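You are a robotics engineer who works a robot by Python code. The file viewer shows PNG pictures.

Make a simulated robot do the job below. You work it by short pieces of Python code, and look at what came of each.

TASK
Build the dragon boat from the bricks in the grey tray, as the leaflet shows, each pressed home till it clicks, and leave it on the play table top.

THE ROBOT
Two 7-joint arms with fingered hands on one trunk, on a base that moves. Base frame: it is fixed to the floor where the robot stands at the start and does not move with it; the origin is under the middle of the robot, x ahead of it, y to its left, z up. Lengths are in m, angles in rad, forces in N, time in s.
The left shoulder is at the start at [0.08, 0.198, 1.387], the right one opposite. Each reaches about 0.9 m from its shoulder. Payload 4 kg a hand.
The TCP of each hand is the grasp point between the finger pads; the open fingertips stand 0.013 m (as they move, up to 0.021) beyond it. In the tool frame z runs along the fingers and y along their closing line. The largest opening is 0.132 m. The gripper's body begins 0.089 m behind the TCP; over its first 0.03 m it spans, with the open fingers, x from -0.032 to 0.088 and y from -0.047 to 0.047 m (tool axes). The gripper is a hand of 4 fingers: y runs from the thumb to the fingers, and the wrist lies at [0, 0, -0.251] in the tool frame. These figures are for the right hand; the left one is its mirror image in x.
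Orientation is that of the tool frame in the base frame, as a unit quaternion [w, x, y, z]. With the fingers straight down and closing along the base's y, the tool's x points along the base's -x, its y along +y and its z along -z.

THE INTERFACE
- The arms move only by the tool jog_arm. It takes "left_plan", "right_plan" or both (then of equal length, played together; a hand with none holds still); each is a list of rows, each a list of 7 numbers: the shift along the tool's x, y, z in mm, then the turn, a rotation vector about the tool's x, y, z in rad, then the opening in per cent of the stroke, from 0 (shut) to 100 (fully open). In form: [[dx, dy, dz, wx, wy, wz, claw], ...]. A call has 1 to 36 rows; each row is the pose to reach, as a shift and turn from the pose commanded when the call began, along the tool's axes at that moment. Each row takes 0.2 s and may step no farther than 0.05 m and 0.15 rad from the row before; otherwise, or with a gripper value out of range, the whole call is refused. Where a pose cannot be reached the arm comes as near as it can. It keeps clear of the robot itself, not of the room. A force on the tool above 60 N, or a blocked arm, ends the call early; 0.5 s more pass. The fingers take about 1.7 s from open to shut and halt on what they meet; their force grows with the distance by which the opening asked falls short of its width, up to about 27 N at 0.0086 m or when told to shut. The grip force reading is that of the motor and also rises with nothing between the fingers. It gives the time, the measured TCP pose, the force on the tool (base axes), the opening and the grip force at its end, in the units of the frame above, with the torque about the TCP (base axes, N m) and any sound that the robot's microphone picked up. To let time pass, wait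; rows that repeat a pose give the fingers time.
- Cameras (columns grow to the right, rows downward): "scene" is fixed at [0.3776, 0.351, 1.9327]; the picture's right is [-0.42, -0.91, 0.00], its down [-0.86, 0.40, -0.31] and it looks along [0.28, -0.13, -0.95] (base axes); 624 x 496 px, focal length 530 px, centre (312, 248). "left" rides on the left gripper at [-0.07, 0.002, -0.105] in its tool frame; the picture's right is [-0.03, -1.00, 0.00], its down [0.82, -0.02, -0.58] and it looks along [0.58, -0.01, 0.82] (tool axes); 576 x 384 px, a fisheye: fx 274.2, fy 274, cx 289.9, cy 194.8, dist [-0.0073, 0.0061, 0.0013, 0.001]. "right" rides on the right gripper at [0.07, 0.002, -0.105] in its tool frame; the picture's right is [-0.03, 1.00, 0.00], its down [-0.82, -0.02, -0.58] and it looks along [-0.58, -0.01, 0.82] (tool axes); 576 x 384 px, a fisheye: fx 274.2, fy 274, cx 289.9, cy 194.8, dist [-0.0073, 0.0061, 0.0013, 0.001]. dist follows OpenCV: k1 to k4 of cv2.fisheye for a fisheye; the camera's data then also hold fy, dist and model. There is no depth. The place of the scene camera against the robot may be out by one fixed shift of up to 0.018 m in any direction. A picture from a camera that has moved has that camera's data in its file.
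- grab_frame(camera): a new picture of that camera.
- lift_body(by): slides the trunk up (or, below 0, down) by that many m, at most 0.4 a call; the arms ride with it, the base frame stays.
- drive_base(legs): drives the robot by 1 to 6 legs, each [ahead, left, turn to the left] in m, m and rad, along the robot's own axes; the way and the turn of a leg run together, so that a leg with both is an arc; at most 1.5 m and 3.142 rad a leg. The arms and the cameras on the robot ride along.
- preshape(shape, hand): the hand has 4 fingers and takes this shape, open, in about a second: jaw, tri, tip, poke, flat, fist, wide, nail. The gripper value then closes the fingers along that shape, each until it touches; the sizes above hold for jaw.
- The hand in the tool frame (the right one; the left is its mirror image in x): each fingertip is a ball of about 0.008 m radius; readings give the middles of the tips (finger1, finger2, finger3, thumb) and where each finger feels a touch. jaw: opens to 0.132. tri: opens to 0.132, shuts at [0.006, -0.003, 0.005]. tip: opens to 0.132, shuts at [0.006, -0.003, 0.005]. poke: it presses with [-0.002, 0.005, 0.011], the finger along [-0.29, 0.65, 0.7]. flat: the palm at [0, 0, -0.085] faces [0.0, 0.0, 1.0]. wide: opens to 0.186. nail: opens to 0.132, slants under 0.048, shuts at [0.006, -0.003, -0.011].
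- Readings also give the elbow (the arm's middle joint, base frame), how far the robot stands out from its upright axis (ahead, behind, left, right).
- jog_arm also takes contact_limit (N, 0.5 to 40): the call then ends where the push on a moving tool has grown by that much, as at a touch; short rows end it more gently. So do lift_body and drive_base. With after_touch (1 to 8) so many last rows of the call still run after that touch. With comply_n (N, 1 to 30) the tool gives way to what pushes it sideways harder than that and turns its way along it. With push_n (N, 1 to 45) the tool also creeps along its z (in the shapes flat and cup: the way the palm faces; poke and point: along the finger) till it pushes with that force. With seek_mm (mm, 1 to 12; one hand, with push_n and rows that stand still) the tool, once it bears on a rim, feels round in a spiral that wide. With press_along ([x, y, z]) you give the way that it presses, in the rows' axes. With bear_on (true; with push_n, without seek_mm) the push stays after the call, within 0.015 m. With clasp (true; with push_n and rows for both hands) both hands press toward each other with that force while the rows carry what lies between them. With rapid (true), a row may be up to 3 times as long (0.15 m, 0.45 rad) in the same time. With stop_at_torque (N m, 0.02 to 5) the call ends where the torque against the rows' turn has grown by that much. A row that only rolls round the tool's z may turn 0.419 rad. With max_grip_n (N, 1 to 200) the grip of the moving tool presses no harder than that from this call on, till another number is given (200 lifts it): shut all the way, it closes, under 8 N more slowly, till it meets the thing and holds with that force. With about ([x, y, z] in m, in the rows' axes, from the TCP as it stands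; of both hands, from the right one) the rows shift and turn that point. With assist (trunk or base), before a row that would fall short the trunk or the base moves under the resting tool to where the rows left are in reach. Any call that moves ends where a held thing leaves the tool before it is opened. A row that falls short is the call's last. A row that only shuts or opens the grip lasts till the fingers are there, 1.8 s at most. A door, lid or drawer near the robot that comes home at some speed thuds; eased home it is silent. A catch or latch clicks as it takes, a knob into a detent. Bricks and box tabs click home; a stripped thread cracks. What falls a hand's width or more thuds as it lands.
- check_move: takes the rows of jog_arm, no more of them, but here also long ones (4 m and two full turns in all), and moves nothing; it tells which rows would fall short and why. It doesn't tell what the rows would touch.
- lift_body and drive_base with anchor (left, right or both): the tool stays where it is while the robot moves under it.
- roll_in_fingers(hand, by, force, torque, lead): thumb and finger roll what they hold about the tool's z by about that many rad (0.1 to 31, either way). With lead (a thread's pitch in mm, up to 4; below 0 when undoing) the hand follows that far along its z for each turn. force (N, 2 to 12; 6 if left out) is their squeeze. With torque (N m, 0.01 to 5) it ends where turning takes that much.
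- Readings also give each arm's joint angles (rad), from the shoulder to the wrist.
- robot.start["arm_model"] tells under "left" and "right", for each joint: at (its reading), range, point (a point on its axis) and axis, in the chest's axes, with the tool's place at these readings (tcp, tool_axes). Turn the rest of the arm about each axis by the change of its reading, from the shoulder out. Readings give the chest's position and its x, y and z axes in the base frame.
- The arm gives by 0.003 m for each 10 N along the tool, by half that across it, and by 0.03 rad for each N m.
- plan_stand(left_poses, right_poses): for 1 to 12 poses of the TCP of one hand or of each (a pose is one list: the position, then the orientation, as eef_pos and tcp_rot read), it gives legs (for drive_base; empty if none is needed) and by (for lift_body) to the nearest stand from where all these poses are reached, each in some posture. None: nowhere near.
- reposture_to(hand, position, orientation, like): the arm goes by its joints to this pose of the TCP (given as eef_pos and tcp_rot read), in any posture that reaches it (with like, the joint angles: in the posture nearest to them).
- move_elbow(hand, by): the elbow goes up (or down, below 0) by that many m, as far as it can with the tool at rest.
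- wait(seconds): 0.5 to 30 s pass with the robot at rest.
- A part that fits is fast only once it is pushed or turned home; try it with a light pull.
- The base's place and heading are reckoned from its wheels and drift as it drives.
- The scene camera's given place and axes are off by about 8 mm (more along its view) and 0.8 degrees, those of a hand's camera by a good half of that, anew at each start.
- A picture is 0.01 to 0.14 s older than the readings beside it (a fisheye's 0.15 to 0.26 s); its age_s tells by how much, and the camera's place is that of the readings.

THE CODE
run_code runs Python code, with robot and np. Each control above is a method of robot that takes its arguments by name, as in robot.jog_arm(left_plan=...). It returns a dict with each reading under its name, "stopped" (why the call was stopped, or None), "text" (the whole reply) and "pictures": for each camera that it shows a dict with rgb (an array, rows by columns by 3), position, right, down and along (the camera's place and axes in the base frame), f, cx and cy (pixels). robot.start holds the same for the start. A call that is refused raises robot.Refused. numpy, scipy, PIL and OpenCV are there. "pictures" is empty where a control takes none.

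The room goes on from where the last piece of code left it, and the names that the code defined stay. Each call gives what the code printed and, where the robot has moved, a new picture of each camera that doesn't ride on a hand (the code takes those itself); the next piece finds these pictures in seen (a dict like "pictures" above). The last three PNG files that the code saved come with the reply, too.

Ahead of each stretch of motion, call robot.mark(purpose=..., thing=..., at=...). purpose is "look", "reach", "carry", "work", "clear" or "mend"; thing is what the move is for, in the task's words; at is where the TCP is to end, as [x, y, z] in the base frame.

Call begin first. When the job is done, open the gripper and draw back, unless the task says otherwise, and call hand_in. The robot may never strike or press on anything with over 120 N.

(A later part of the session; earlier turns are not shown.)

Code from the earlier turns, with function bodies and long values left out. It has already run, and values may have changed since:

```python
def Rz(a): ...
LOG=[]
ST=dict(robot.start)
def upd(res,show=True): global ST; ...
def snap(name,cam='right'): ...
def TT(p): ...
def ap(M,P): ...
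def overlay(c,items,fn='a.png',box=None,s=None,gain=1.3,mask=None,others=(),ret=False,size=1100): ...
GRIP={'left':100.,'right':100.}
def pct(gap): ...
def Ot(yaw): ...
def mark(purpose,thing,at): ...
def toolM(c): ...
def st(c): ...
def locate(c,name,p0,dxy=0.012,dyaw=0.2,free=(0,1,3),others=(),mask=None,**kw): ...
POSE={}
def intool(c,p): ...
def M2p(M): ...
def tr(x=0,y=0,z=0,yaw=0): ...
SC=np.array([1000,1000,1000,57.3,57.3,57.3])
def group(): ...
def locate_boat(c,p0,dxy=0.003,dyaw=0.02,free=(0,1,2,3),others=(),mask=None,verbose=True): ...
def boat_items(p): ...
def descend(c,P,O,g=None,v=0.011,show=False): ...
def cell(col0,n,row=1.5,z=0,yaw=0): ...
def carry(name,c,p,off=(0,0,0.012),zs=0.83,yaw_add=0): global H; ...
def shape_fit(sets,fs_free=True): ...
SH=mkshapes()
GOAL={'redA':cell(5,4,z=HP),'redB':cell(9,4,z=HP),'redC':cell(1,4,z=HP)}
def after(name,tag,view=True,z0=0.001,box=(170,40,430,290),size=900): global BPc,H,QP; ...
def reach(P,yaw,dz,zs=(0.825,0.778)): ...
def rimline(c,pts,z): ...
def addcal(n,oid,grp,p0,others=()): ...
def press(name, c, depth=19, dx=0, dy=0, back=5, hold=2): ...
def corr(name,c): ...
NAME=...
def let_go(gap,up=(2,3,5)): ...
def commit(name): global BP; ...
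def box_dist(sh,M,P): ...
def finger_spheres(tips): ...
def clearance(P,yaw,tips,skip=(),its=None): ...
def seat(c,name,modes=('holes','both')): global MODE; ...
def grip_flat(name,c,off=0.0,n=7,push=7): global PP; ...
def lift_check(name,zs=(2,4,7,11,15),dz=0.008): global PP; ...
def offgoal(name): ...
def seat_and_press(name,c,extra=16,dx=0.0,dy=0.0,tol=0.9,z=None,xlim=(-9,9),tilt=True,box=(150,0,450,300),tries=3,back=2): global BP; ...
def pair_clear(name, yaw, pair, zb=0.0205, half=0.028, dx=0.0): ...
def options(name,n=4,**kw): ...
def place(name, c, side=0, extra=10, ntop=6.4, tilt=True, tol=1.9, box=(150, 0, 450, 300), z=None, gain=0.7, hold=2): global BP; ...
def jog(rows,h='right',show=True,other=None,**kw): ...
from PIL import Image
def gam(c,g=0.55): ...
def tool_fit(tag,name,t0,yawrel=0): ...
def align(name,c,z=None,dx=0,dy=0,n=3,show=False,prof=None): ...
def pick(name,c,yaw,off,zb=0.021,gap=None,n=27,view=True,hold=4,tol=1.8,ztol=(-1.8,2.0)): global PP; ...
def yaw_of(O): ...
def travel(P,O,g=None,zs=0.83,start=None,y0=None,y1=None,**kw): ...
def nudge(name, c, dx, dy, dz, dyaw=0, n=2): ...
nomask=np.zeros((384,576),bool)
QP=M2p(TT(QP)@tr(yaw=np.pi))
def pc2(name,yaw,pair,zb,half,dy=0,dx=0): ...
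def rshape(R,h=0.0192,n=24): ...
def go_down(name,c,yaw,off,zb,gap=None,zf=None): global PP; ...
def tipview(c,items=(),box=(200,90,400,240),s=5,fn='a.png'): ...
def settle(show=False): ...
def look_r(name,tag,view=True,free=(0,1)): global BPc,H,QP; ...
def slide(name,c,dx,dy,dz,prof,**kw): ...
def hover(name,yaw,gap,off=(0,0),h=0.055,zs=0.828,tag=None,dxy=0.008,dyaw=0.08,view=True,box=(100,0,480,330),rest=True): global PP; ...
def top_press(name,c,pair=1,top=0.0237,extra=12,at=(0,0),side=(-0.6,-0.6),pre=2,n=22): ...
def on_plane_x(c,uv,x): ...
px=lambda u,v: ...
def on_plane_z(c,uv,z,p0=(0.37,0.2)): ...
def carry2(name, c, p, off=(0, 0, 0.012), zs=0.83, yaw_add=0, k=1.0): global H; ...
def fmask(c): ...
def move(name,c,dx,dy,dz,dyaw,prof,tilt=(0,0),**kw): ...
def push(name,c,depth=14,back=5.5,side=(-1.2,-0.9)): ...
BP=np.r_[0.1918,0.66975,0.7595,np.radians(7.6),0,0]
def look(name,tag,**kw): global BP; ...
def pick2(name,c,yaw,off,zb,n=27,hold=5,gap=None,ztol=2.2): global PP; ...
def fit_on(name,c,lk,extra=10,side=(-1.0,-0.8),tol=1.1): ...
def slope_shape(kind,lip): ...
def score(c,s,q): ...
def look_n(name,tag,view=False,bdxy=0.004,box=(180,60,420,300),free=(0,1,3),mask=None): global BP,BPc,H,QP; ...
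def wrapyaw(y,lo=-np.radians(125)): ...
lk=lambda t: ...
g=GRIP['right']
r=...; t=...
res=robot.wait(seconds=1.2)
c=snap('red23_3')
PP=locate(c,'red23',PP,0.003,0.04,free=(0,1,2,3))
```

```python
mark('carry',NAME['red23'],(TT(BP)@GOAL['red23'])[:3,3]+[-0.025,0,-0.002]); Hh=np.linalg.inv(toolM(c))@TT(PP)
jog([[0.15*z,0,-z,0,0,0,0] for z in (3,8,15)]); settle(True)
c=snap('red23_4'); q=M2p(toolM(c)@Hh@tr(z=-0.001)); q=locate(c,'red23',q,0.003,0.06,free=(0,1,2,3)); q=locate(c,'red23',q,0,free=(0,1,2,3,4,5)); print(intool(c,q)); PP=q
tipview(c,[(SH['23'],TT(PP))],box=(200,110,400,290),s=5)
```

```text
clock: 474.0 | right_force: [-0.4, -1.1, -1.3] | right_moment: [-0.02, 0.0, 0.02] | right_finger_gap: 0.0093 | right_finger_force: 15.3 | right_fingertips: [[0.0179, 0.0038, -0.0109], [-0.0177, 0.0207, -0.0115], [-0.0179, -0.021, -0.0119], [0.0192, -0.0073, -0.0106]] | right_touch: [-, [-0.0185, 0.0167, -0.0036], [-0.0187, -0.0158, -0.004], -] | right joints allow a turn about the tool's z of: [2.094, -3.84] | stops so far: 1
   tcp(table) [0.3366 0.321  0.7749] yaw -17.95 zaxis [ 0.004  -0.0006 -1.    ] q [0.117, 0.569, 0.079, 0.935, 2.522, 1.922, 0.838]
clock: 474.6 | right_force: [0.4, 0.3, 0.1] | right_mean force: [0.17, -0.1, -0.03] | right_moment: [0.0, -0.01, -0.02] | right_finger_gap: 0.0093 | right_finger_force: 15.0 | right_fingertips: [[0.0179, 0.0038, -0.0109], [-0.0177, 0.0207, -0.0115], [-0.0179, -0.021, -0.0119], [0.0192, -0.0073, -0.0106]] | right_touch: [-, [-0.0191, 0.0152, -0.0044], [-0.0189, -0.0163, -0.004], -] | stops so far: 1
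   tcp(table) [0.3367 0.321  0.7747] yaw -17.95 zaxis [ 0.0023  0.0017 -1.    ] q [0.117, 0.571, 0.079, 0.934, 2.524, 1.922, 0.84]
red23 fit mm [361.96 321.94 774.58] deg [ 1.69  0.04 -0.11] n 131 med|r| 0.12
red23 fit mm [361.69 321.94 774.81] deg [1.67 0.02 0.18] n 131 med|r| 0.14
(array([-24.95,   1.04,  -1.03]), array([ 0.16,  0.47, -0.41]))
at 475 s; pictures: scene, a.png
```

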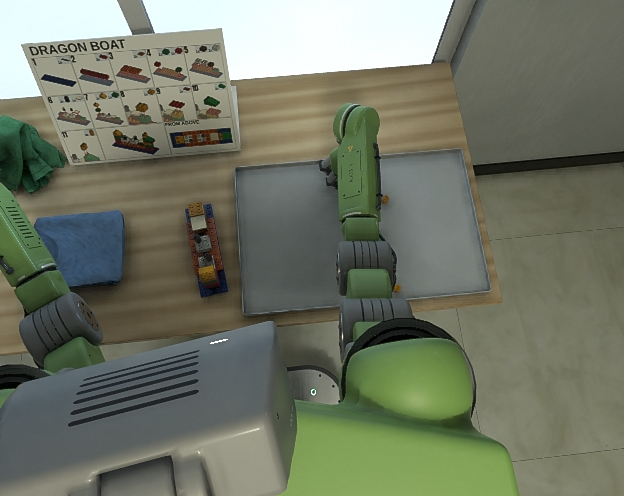

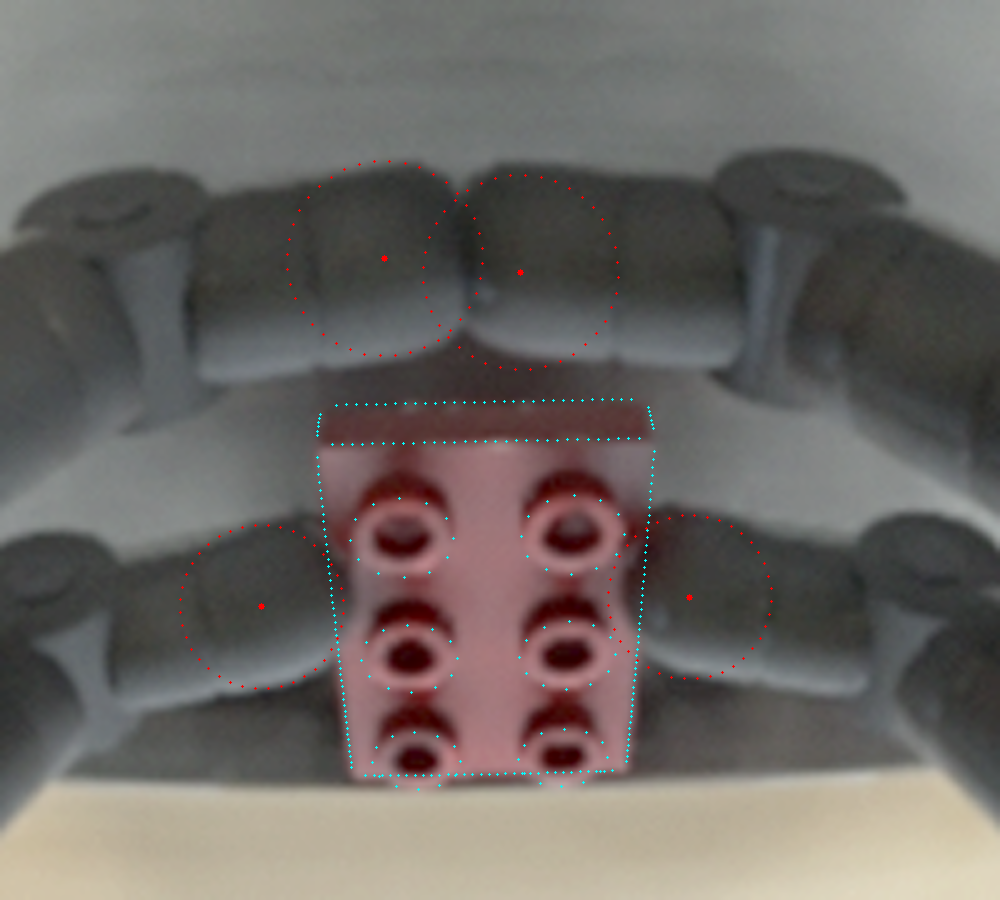

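```python
carry('red23',c,PP,off=(0,0,0.013),zs=0.846); settle()
c=look('red23','red23_5',box=(150,20,450,320),bdxy=0.006)
```

```text
target yaw 7.9
clock: 479.9 | right_force: [-0.4, 0.4, 0.1] | right_moment: [-0.01, 0.01, -0.02] | right_finger_gap: 0.0093 | right_finger_force: 14.7 | right_fingertips: [[0.0179, 0.0038, -0.0109], [-0.0177, 0.0207, -0.0115], [-0.0179, -0.021, -0.0119], [0.0192, -0.0073, -0.0106]] | right_touch: [-, [-0.0181, 0.0159, -0.0042], [-0.0189, -0.0163, -0.0038], -] | right joints allow a turn about the tool's z of: [1.571, -4.363] | stops so far: 1
   tcp(table) [0.254  0.6806 0.8352] yaw -11.25 zaxis [ 0.  0. -1.] q [-0.588, 0.599, 0.136, 1.0, 2.395, 2.152, 1.302]
red23 fit mm [279.58 685.5  836.35] deg [ 8.32 -0.11  0.03] n 131 med|r| 0.1
boat fit mm [193.24 669.55 761.18] deg [8.69 0.   0.  ] n 459 med|r| 0.23
   off goal [ 0.75  2.72 11.18 -0.37 -0.11  0.04] in tool (array([-25.94,   0.97,  -0.17]), array([ 0.34, -0.03, -0.39]))
at 481 s; pictures: scene, a.png
```

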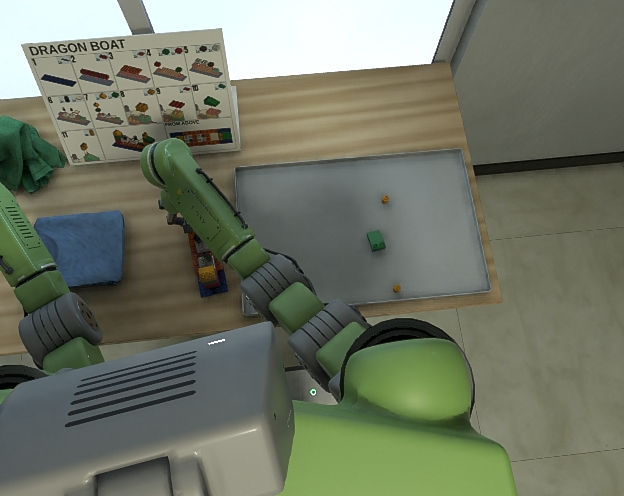

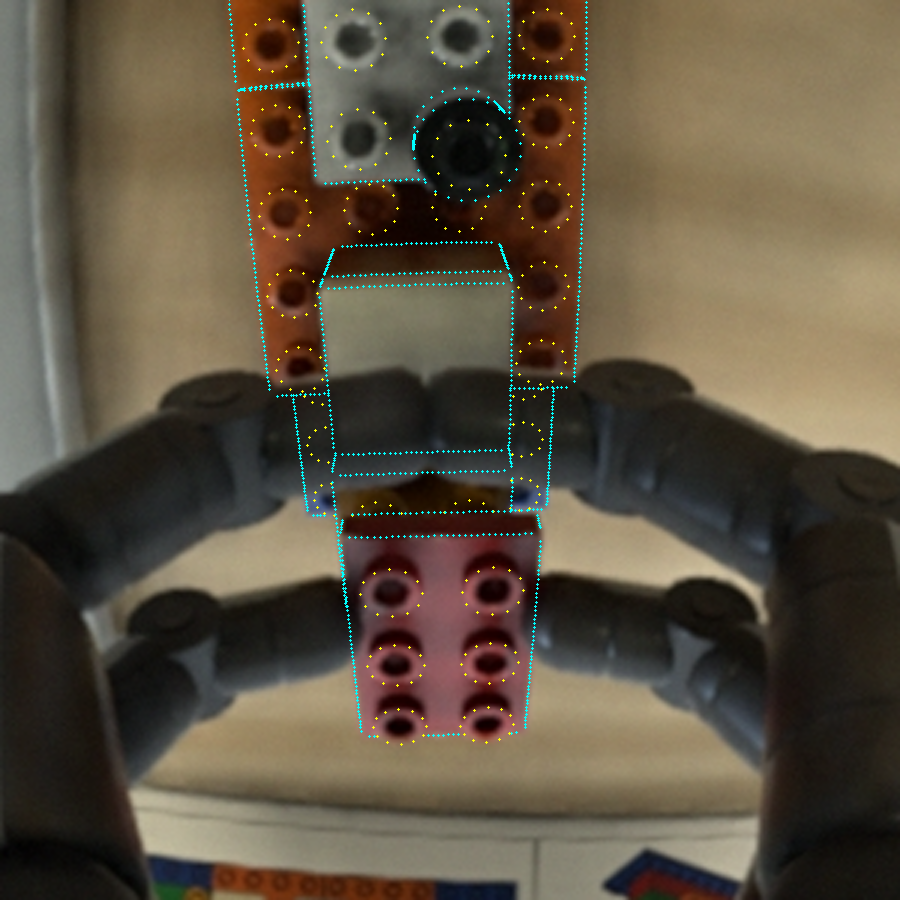

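```python
c,clk=fit_on('red23',c,lambda t:look('red23',t,dxy=0.0015,dyaw=0.02,view=False),extra=11.5)
if clk is not None: c=after('red23','red23_p',box=(180,60,420,300))
```

```text
red23 fit mm [282.7  682.05 829.23] deg [ 8.81 -0.08  0.02] n 129 med|r| 0.11
boat fit mm [194.54 669.48 758.95] deg [8.66 0.   0.  ] n 456 med|r| 0.26
   off goal [ 2.04 -0.86  6.28  0.15 -0.08  0.03] in tool (array([-25.94,   1.  ,  -0.17]), array([ 0.24, -0.06, -0.39]))
   F [0.18, 0.11, -0.2]
red23 fit mm [279.43 682.43 828.49] deg [ 8.8  -0.09  0.08] n 130 med|r| 0.11
boat fit mm [192.89 669.65 759.79] deg [8.59 0.   0.  ] n 461 med|r| 0.24
   off goal [ 0.47 -0.29  4.7   0.2  -0.08  0.1 ] in tool (array([-25.82,   0.98,  -0.25]), array([ 0.2 ,  0.05, -0.43]))
   F [-0.2, -0.17, -0.11]
clock: 488.7 | right_force: [0.0, -0.2, -0.4] | right_moment: [0.01, 0.03, -0.04] | right_finger_gap: 0.0097 | right_finger_force: 15.5 | right_fingertips: [[0.0179, 0.0038, -0.0109], [-0.0177, 0.0207, -0.0115], [-0.0179, -0.021, -0.0119], [0.0192, -0.0073, -0.0106]] | right_touch: [-, [-0.0181, 0.0158, -0.0053], [-0.0192, -0.0154, -0.0048], -] | right joints allow a turn about the tool's z of: [1.571, -4.363] | heard: click | stops so far: 1
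   tcp(table) [0.255  0.676  0.8241] yaw -10.78 zaxis [-0.0018  0.0022 -1.    ] q [-0.581, 0.595, 0.119, 0.991, 2.424, 2.103, 1.314]
CLICK
boat fit mm [193.58 669.08 760.13] deg [8.31 0.   0.  ] n 455 med|r| 0.32
   off goal [ 0.47  0.27 -0.94  0.34  0.04 -0.41] in tool (array([-25.52,   1.  ,  -1.49]), array([ 0.14, -0.48, -0.28])) score 76
at 489 s; pictures: scene, a.png
```

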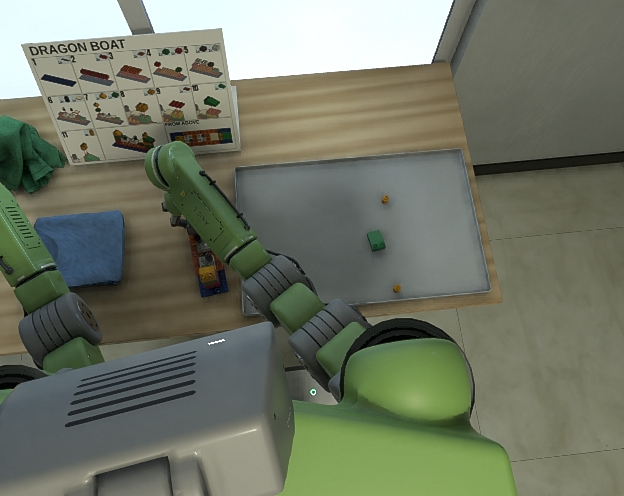

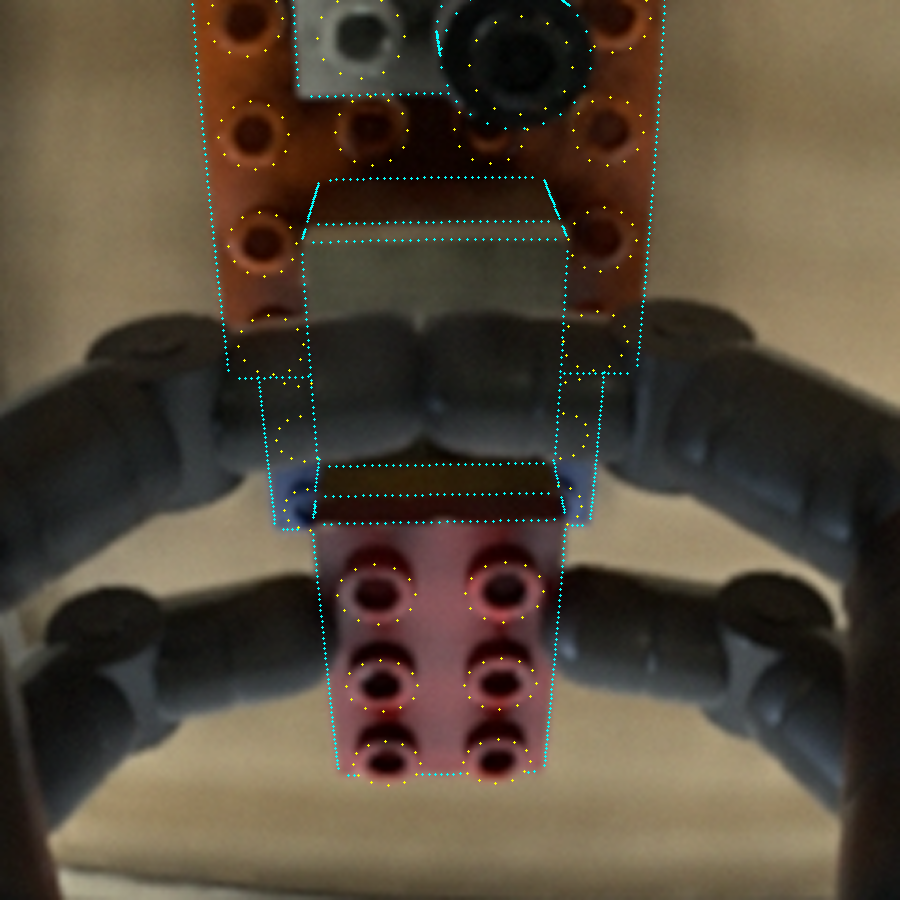

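```python
LAST='red23'; commit('red23')
g=pct(0.043); mark('clear',NAME['red23'],st(c)[0]+[0,0,0.05])
jog([[0,0,-z,0,0,0,gg] for z,gg in[(0,g),(0.5,g),(2,g),(13,g),(35,60),(52,80)]],show=False)
res=robot.preshape(shape='jaw',hand='right'); LOG.append(res['text']); upd(res,False); GRIP['right']=100
c=hover('gslope',POSE['gslope'][3],0.043,off=(-0.0215,0),zs=0.87,h=0.05)
```

```text
gslope fit mm [174.35 269.5  763.5 ] deg [9.54 0.   0.  ] n 131 med|r| 0.21
gslope fit mm [174.67 269.53 762.87] deg [9.56 0.   0.  ] n 131 med|r| 0.21
(array([-20.43,  -2.09,  49.9 ]), array([-0.09,  0.16, -0.12])) gap 0.0417 q [0.307, -0.251, 0.628, 1.487, 2.26, 2.363, 0.243]
at 497 s; pictures: scene, a.png
```

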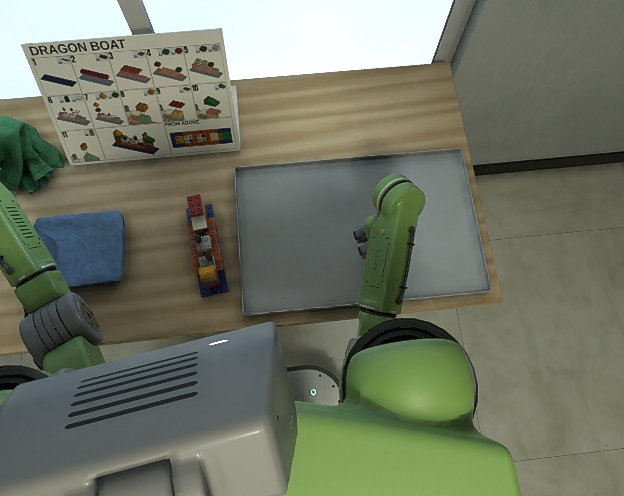

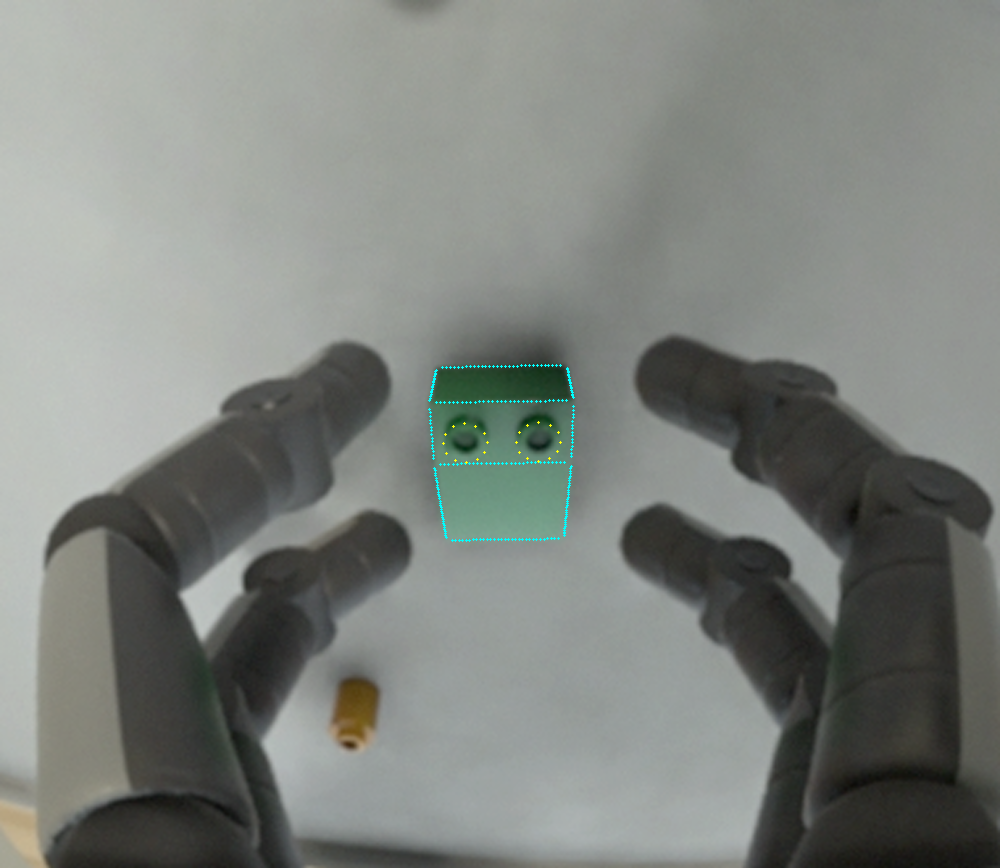

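```python
c=pick2('gslope',c,PP[3],(-0.021,0),0.018,ztol=1.8)
q=locate(c,'gslope',PP,0,free=(0,1,2,3),mask=nomask); print(intool(c,q))
```

```text
gslope fit mm [175.61 270.13 763.4 ] deg [9.39 0.   0.  ] n 131 med|r| 0.23
open [-20.24   0.22  18.4 ] [ 0.05  0.12 -0.05] [-0.2, 1.1, -0.1]
clock: 504.7 | right_force: [0.3, -0.2, -0.5] | right_mean force: [-0.06, -0.16, -0.01] | right_moment: [-0.01, 0.01, 0.02] | right_finger_gap: 0.0044 | right_finger_force: 26.9 | right_fingertips: [[0.0183, 0.0067, 0.0048], [-0.0181, 0.0194, 0.0048], [-0.0185, -0.021, 0.0038], [0.0187, -0.0026, 0.0039]] | right_touch: [-, [-0.0184, 0.0165, 0.0049], [-0.0174, -0.0156, 0.0037], -] | stops so far: 1
   tcp(table) [0.1548 0.2677 0.7802] yaw -9.76 zaxis [ 0.002  -0.0002 -1.    ] q [0.312, -0.209, 0.534, 1.459, 2.351, 2.227, 0.33]
gslope fit mm [172.5  270.41 768.89] deg [9.35 0.   0.  ] n 49 med|r| 0.3
held (array([-17.25,   1.  ,  12.9 ]), array([ 0.06,  0.12, -0.01]))
gslope fit mm [174.69 270.45 765.74] deg [9.58 0.   0.  ] n 109 med|r| 0.29
(array([-19.41,   0.68,  16.05]), array([ 0.06,  0.12, -0.24]))
at 505 s; pictures: scene, a.png
```

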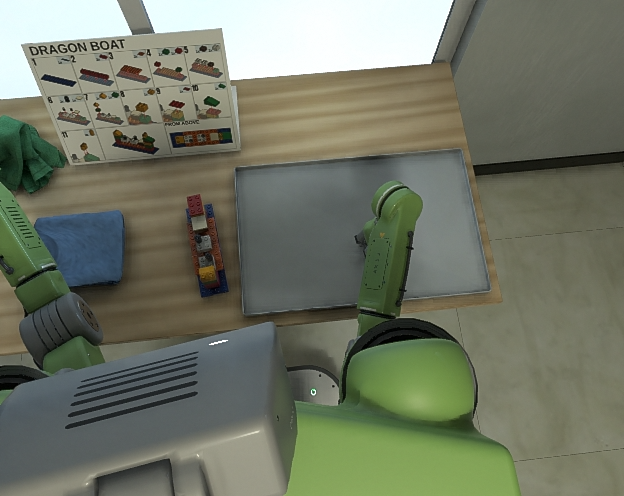

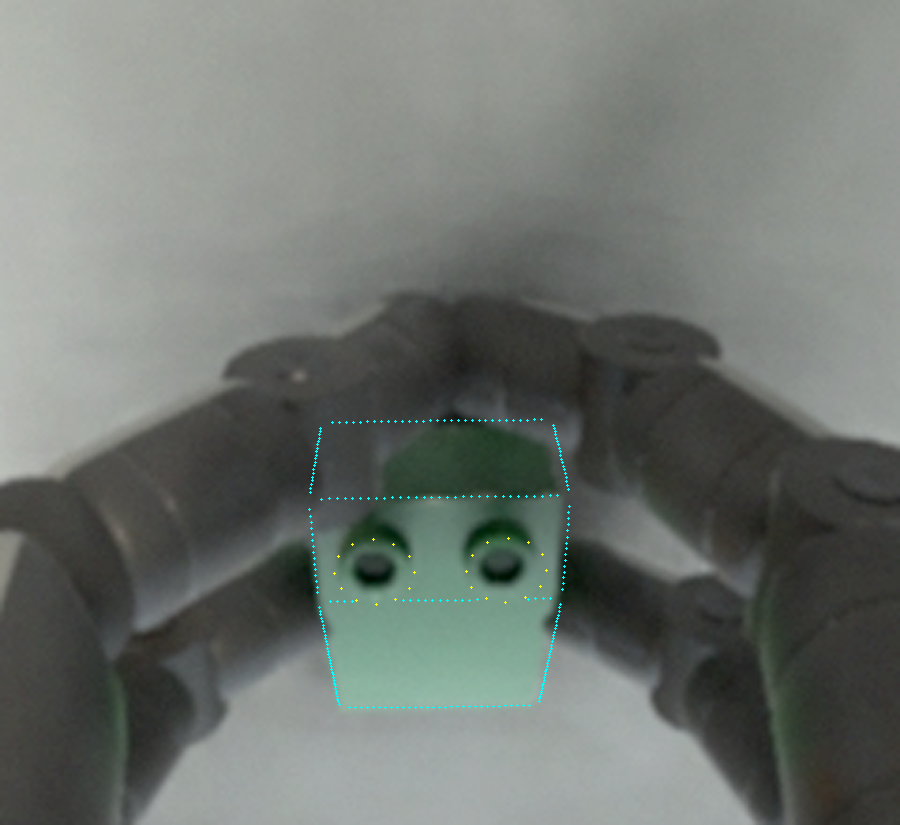

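```python
PP=q.copy(); PP[:3]=ap(toolM(c),[-0.0199,0.0007,0.0167])
mark('carry',NAME['gslope'],(TT(BP)@GOAL['gslope'])[:3,3]+[-0.02,0,0.017])
carry('gslope',c,PP,off=(0,0,0.013),zs=0.866); settle()
c=look_n('gslope','gslope_5',view=True,bdxy=0.006,box=(150,20,450,320))
```

```text
target yaw 8.1
clock: 508.4 | right_force: [0.0, 0.6, 0.0] | right_moment: [-0.03, 0.0, -0.01] | right_finger_gap: 0.0044 | right_finger_force: 26.5 | right_fingertips: [[0.0183, 0.0067, 0.0048], [-0.0181, 0.0194, 0.0048], [-0.0181, -0.0197, 0.0043], [0.0187, -0.0026, 0.0039]] | right_touch: [-, [-0.0178, 0.0163, 0.004], [-0.0183, -0.0159, 0.0042], -] | right joints allow a turn about the tool's z of: [1.745, -4.363] | stops so far: 1
   tcp(table) [0.2614 0.6778 0.8592] yaw -10.9 zaxis [ 0.0016 -0.0042 -1.    ] q [-0.578, 0.59, 0.195, 0.995, 2.346, 2.225, 1.236]
boat fit mm [193.86 666.98 760.87] deg [8.38 0.   0.  ] n 494 med|r| 0.24
   off goal [ 1.09 -0.89 11.39  0.33 -0.15 -0.04] in tool (array([-19.97,   0.53,  16.7 ]), array([ 0.06,  0.12, -0.35]))
at 509 s; pictures: scene, a.png
```

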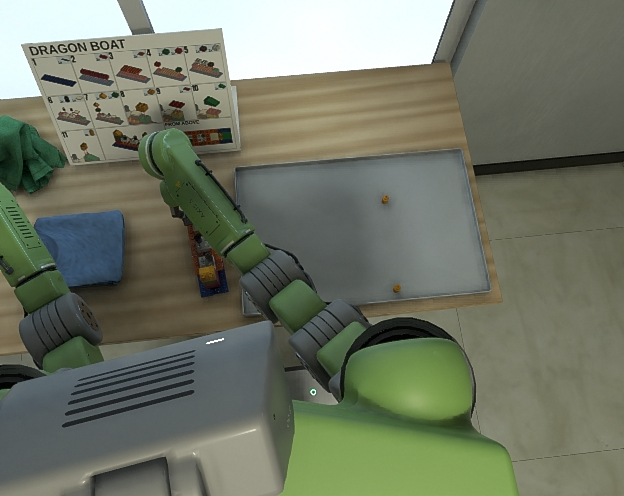

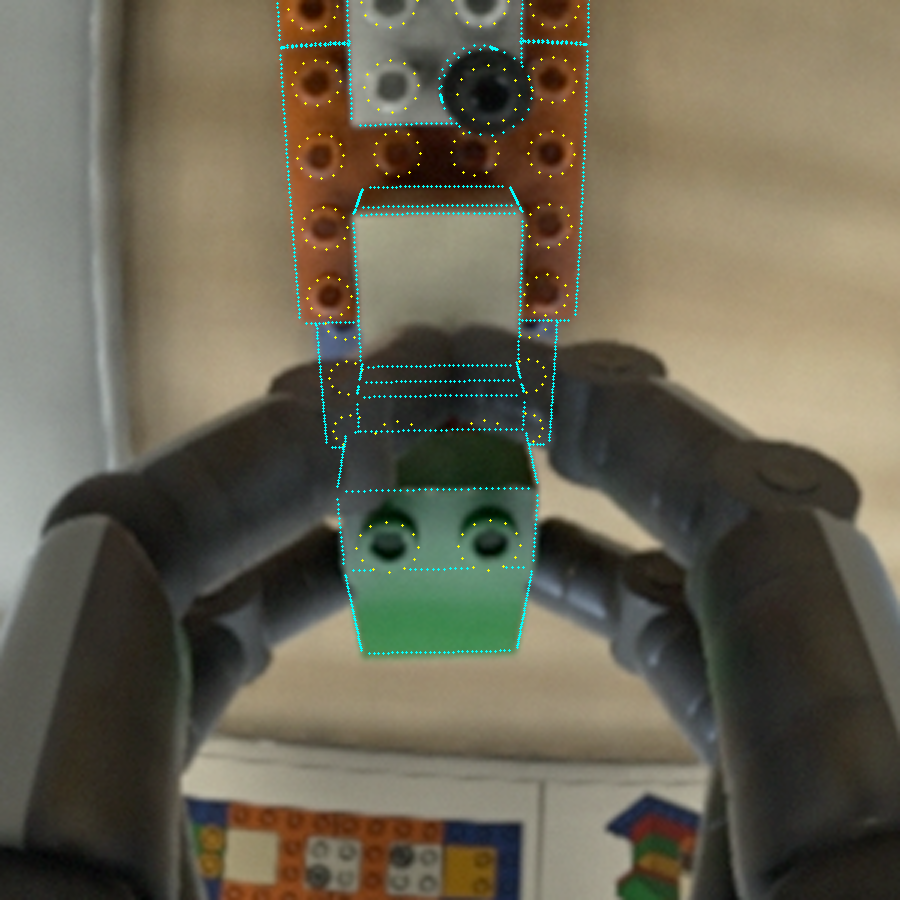

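```python
im=Image.fromarray(np.clip(gam(c,0.8)['rgb']*1.35,0,255).astype(np.uint8)).crop((190,260,400,350)).rotate(180); im.resize((im.width*6,im.height*6),Image.BICUBIC).save('b.png')
c,clk=fit_on('gslope',c,lambda t:look_n('gslope',t),extra=13.5,side=(-1.2,-1.0))
c=look_n('gslope','gslope_p',view=True,free=(0,1,2,3))
```

```text
boat fit mm [192.61 667.81 761.73] deg [8.44 0.   0.  ] n 497 med|r| 0.28
   off goal [ 0.52  0.36  6.14 -0.2  -0.2   0.09] in tool (array([-19.98,   0.53,  16.7 ]), array([ 0.06,  0.12, -0.35]))
   F [0.0, -0.29, -0.19]
boat fit mm [192.74 667.76 760.81] deg [8.4 0.  0. ] n 507 med|r| 0.23
   off goal [ 0.07  0.16  2.59 -0.06 -0.17  0.13] in tool (array([-19.97,   0.57,  16.7 ]), array([ 0.06,  0.12, -0.45]))
   F [0.11, 0.07, -0.22]
clock: 513.9 | right_force: [0.0, 1.1, -0.6] | right_moment: [0.03, 0.0, 0.01] | right_finger_gap: 0.0047 | right_finger_force: 26.9 | right_fingertips: [[0.0183, 0.0067, 0.0048], [-0.0179, 0.0198, 0.0032], [-0.0178, -0.0212, 0.0037], [0.0187, -0.0026, 0.0039]] | right_touch: [-, [-0.0181, 0.0147, 0.0041], [-0.0181, -0.0155, 0.0039], -] | right joints allow a turn about the tool's z of: [1.745, -4.363] | heard: click | stops so far: 1
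   tcp(table) [0.2592 0.6793 0.8472] yaw -11.36 zaxis [-0.0004 -0.004  -1.    ] q [-0.581, 0.6, 0.168, 0.979, 2.379, 2.171, 1.281]
CLICK
boat fit mm [193.33 669.32 761.25] deg [8.19 0.   0.  ] n 483 med|r| 0.27
   off goal [-0.26  0.17 -0.49  0.3  -0.21  0.03] in tool (array([-19.74,   0.18,  15.8 ]), array([ 0.06,  0.12, -0.59]))
at 514 s; pictures: scene, b.png, a.png
```

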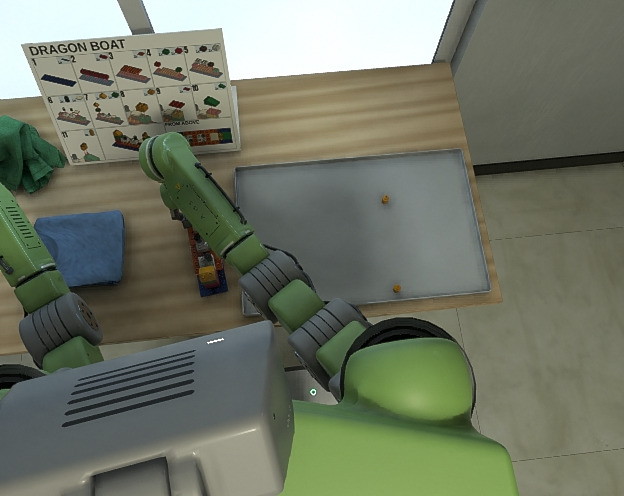

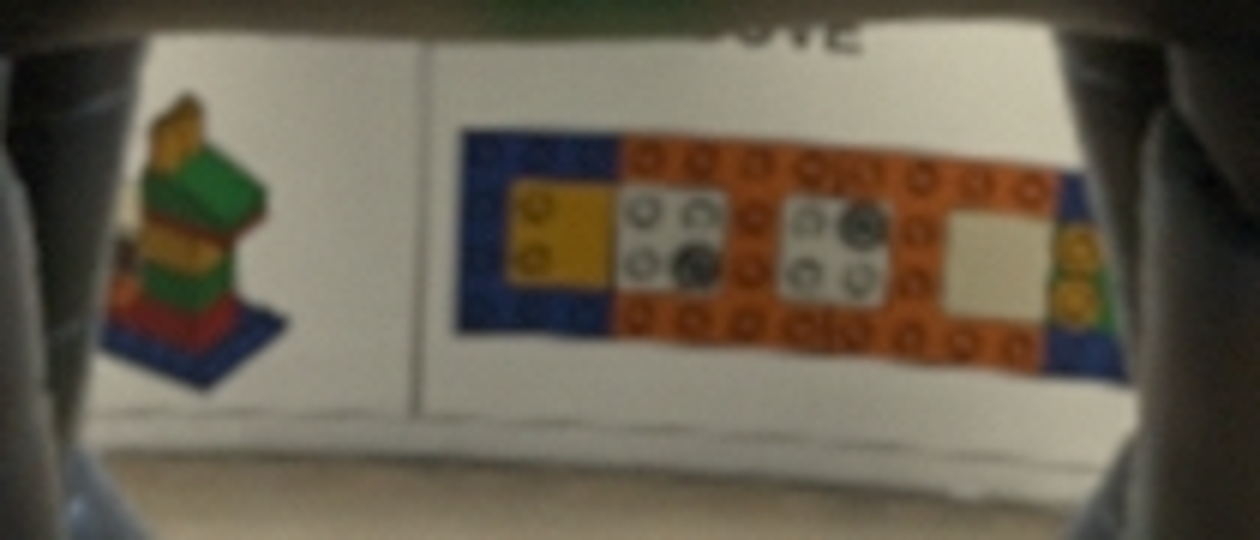

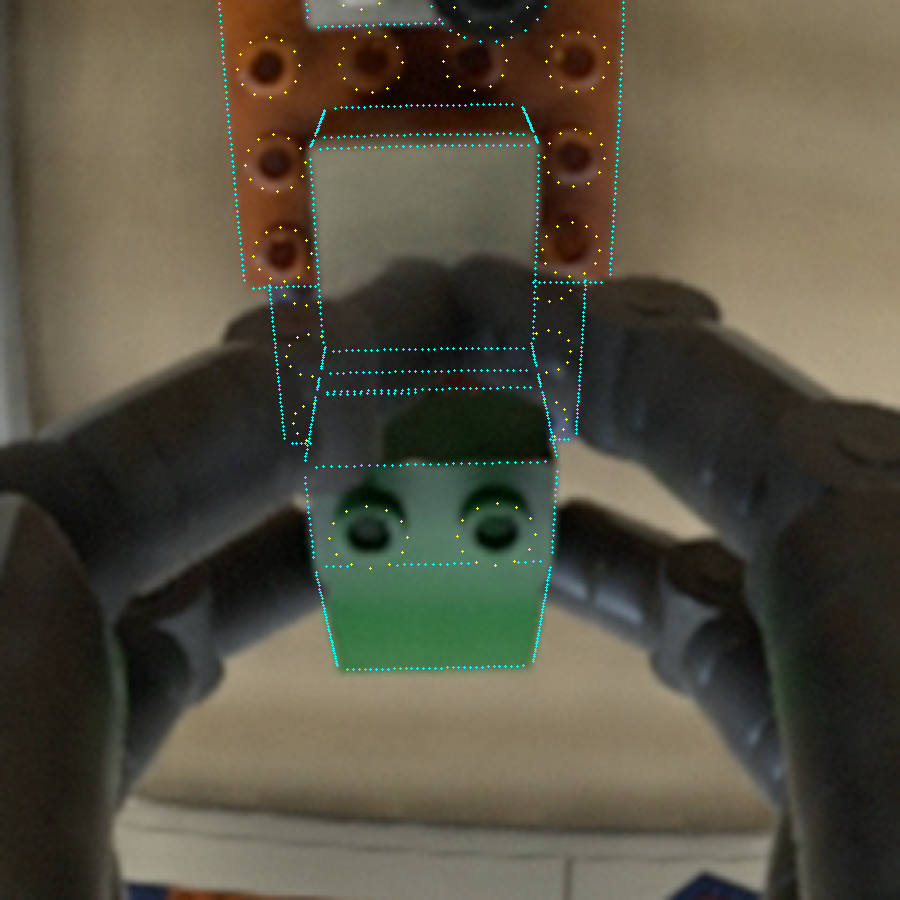

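```python
LAST='gslope'; commit('gslope')
POSE['coneB'][:2]=0.0535,0.2370; POSE['coneA'][:2]=0.2755,0.2360
GOAL['coneA'],GOAL['coneB']=GOAL['coneB'],GOAL['coneA']; print(M2p(GOAL['coneB'])*SC)
for y in(-25,-15,0): print(y,pc2('coneB',np.radians(y),1,0.020,0.021))
let_go(0.043,up=(0,1,3))
c=hover('coneB',np.radians(-15),0.026,off=(0.018,0),zs=0.888,h=0.048,box=(160,20,440,260))
```

```text
[71.19 -7.91 89.6   0.    0.    0.  ]
-25 [('wall', 6.2), ('coneA', 99)]
-15 [('wall', 10.1), ('coneA', 99)]
0 [('wall', 16.3), ('coneA', 99)]
coneB fit mm [ 53.36 238.21 763.49] deg [-41.72   0.     0.  ] n 65 med|r| 0.31
coneB fit mm [ 52.73 238.33 765.27] deg [-41.72   0.     0.  ] n 65 med|r| 0.18
(array([19.37,  3.8 , 45.82]), array([ 0.02, -0.16, 27.02])) gap 0.0268 q [0.511, -0.433, 0.606, 1.703, 2.234, 2.4, 0.433]
at 521 s; pictures: scene, a.png
```

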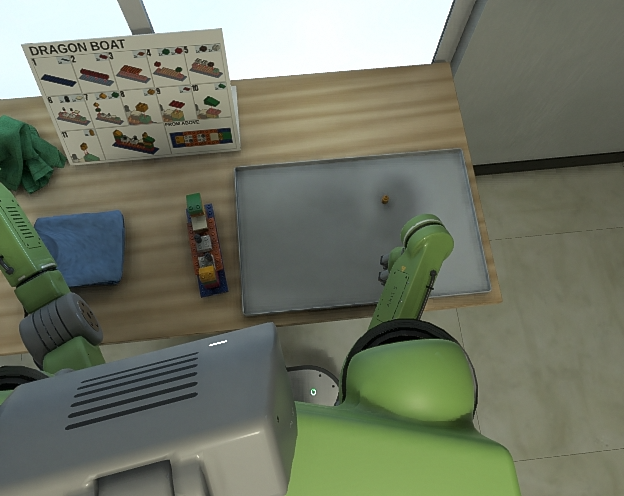

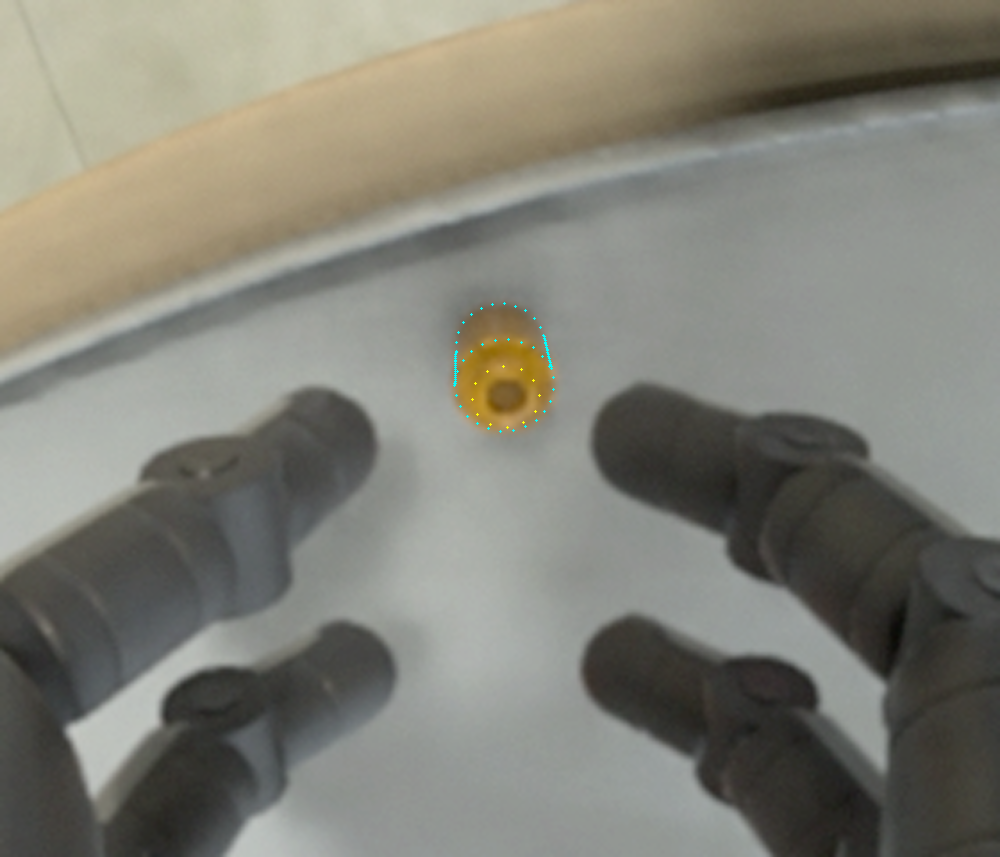

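```python
def pick_r(name,c,yaw,zb=0.020,x0=18.7):
    global PP
    PP[2]=0.5*(PP[2]+0.763); PP=locate(c,name,PP,0,free=(0,1))
    descend(c,PP[:3]+Rz(yaw)@[x0/1000,-0.0005,0]+[0,0,zb],Ot(yaw)); g=GRIP['right']
    for i in range(3):
        settle(); c=snap(name+'_1'); PP=locate(c,name,PP,0.004,0,free=(0,1)); PP=locate(c,name,PP,0,free=(0,1,2),prior=[1,1,0.001,1,1,1]); t,r=intool(c,PP); print('open',t,ST['right_mean force'])
        d=np.array([t[0]-x0,t[1]-0.6,t[2]-zb*1000])
        if abs(d[0])<1.3 and abs(d[1])<2.2 and -3<d[2]<2: break
        if i==2: print('not on target'); return c
        d*=0.8; print('corrected by',d); jog([[*d,0,0,0,g]]*2,show=False)
    jog([[0,0,0,0,0,0,0]]*4,max_grip_n=22,show=False); settle(True)
    c=snap(name+'_2'); PP=locate(c,name,PP,0.002,0,free=(0,1),mask=nomask); print('held',intool(c,PP))
    tipview(c,[(SH['rnd'],TT(PP))]); return c
c=pick_r('coneB',c,np.radians(-15))
```

```text
coneB fit mm [ 53.14 238.25 764.13] deg [-41.72   0.     0.  ] n 65 med|r| 0.25
coneB fit mm [ 52.92 238.21 764.13] deg [-41.72   0.     0.  ] n 60 med|r| 0.23
coneB fit mm [ 52.78 238.25 764.46] deg [-41.72   0.     0.  ] n 60 med|r| 0.21
open [19.79 -0.03 18.75] [-0.24, 0.05, 0.1]
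clock: 525.3 | right_force: [0.7, 0.2, 0.3] | right_mean force: [-0.28, -0.39, 0.19] | right_moment: [0.0, -0.01, 0.0] | right_finger_gap: 0.0073 | right_finger_force: 22.4 | right_fingertips: [[0.0178, 0.0125, 0.0039], [-0.0177, 0.007, 0.0039], [-0.0176, -0.0046, 0.0047], [0.0199, -0.0119, 0.0038]] | right_touch: [[0.0192, 0.0088, 0.0039], -, -, [0.0194, -0.0073, 0.0043]] | stops so far: 1
   tcp(table) [0.0728 0.2343 0.7837] yaw -34.19 zaxis [ 0.0038 -0.0012 -1.    ] q [0.499, -0.401, 0.51, 1.696, 2.328, 2.264, 0.546]
coneB fit mm [ 53.68 238.99 764.46] deg [-41.72   0.     0.  ] n 61 med|r| 0.47
held (array([19.11,  0.91, 18.75]), array([ 0.14,  0.2 , 26.49]))
at 525 s; pictures: scene, a.png
```

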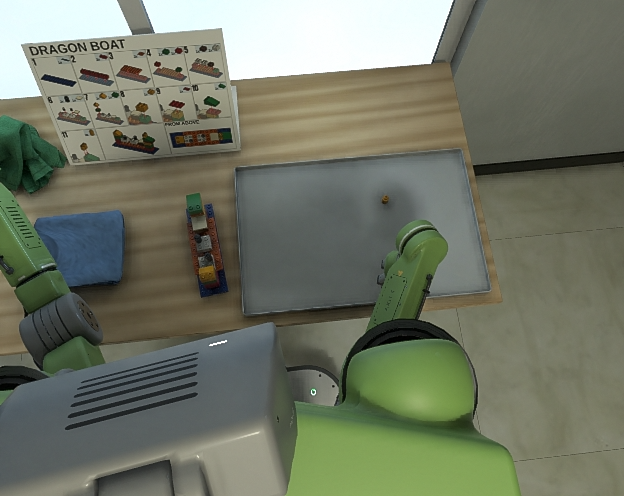

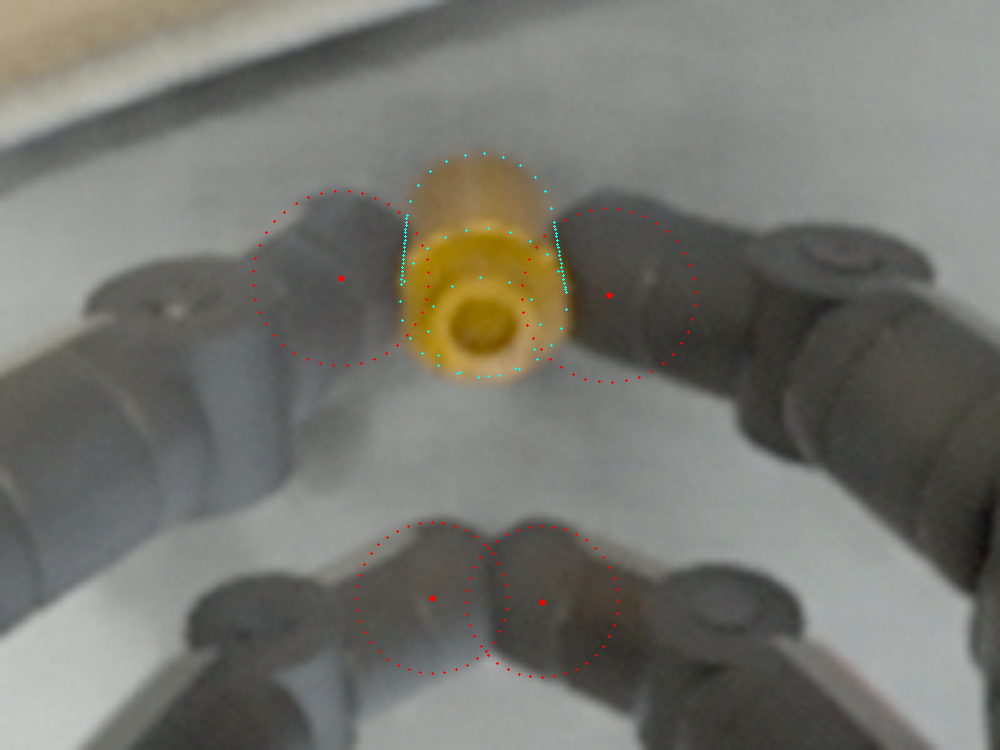

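```python
PP=locate(c,'coneB',PP,0,free=(0,1,2),mask=nomask,prior=[1,1,0.001,1,1,1]); print(intool(c,PP))
PP[3]=yaw_of(st(c)[1])+np.radians(76)
mark('carry',NAME['coneB'],(TT(BP)@GOAL['coneB'])[:3,3]+[0.007,-0.017,0.018])
carry('coneB',c,PP,off=(0,0,0.013),zs=0.884); settle()
BPc=locate_boat(snap('coneB_3'),BP,0.007,0.02)
c=look_r('coneB','coneB_4')
overlay(gam(c,0.8),boat_items(BPc)+[(SH['rnd'],TT(QP))],'b.png',gain=1.3,box=(80,0,440,260),size=1000)
```

```text
coneB fit mm [ 53.49 239.03 764.93] deg [-41.72   0.     0.  ] n 61 med|r| 0.43
(array([19.3 ,  0.91, 18.28]), array([ 0.14,  0.2 , 26.49]))
target yaw -67.8
clock: 529.9 | right_force: [-0.1, 0.1, -0.5] | right_moment: [-0.02, -0.03, 0.01] | right_finger_gap: 0.0073 | right_finger_force: 22.2 | right_fingertips: [[0.0178, 0.0125, 0.0039], [-0.0177, 0.007, 0.0039], [-0.0176, -0.0046, 0.0047], [0.0199, -0.0119, 0.0038]] | right_touch: [[0.0181, 0.0082, 0.0035], -, -, [0.0188, -0.007, 0.0047]] | right joints allow a turn about the tool's z of: [0.524, -5.585] | stops so far: 1
   tcp(table) [0.2717 0.6541 0.8817] yaw -86.76 zaxis [ 0.0014  0.0015 -1.    ] q [-0.531, 0.679, -0.014, 1.213, 2.239, 2.388, 2.405]
boat fit mm [192.53 669.72 760.2 ] deg [8.1 0.  0. ] n 1871 med|r| 0.35
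boat fit mm [192.51 669.72 760.21] deg [8.1 0.  0. ] n 1882 med|r| 0.35
   off goal [-0.57  0.37 12.73] in tool [18.97  0.98 18.28] F [-0.2, 1.4, 0.8] grip 22.1 [[0.0184, 0.0081, 0.0048], None, None, [0.0189, -0.0075, 0.0042]]
at 530 s; pictures: scene, a.png, b.png
```

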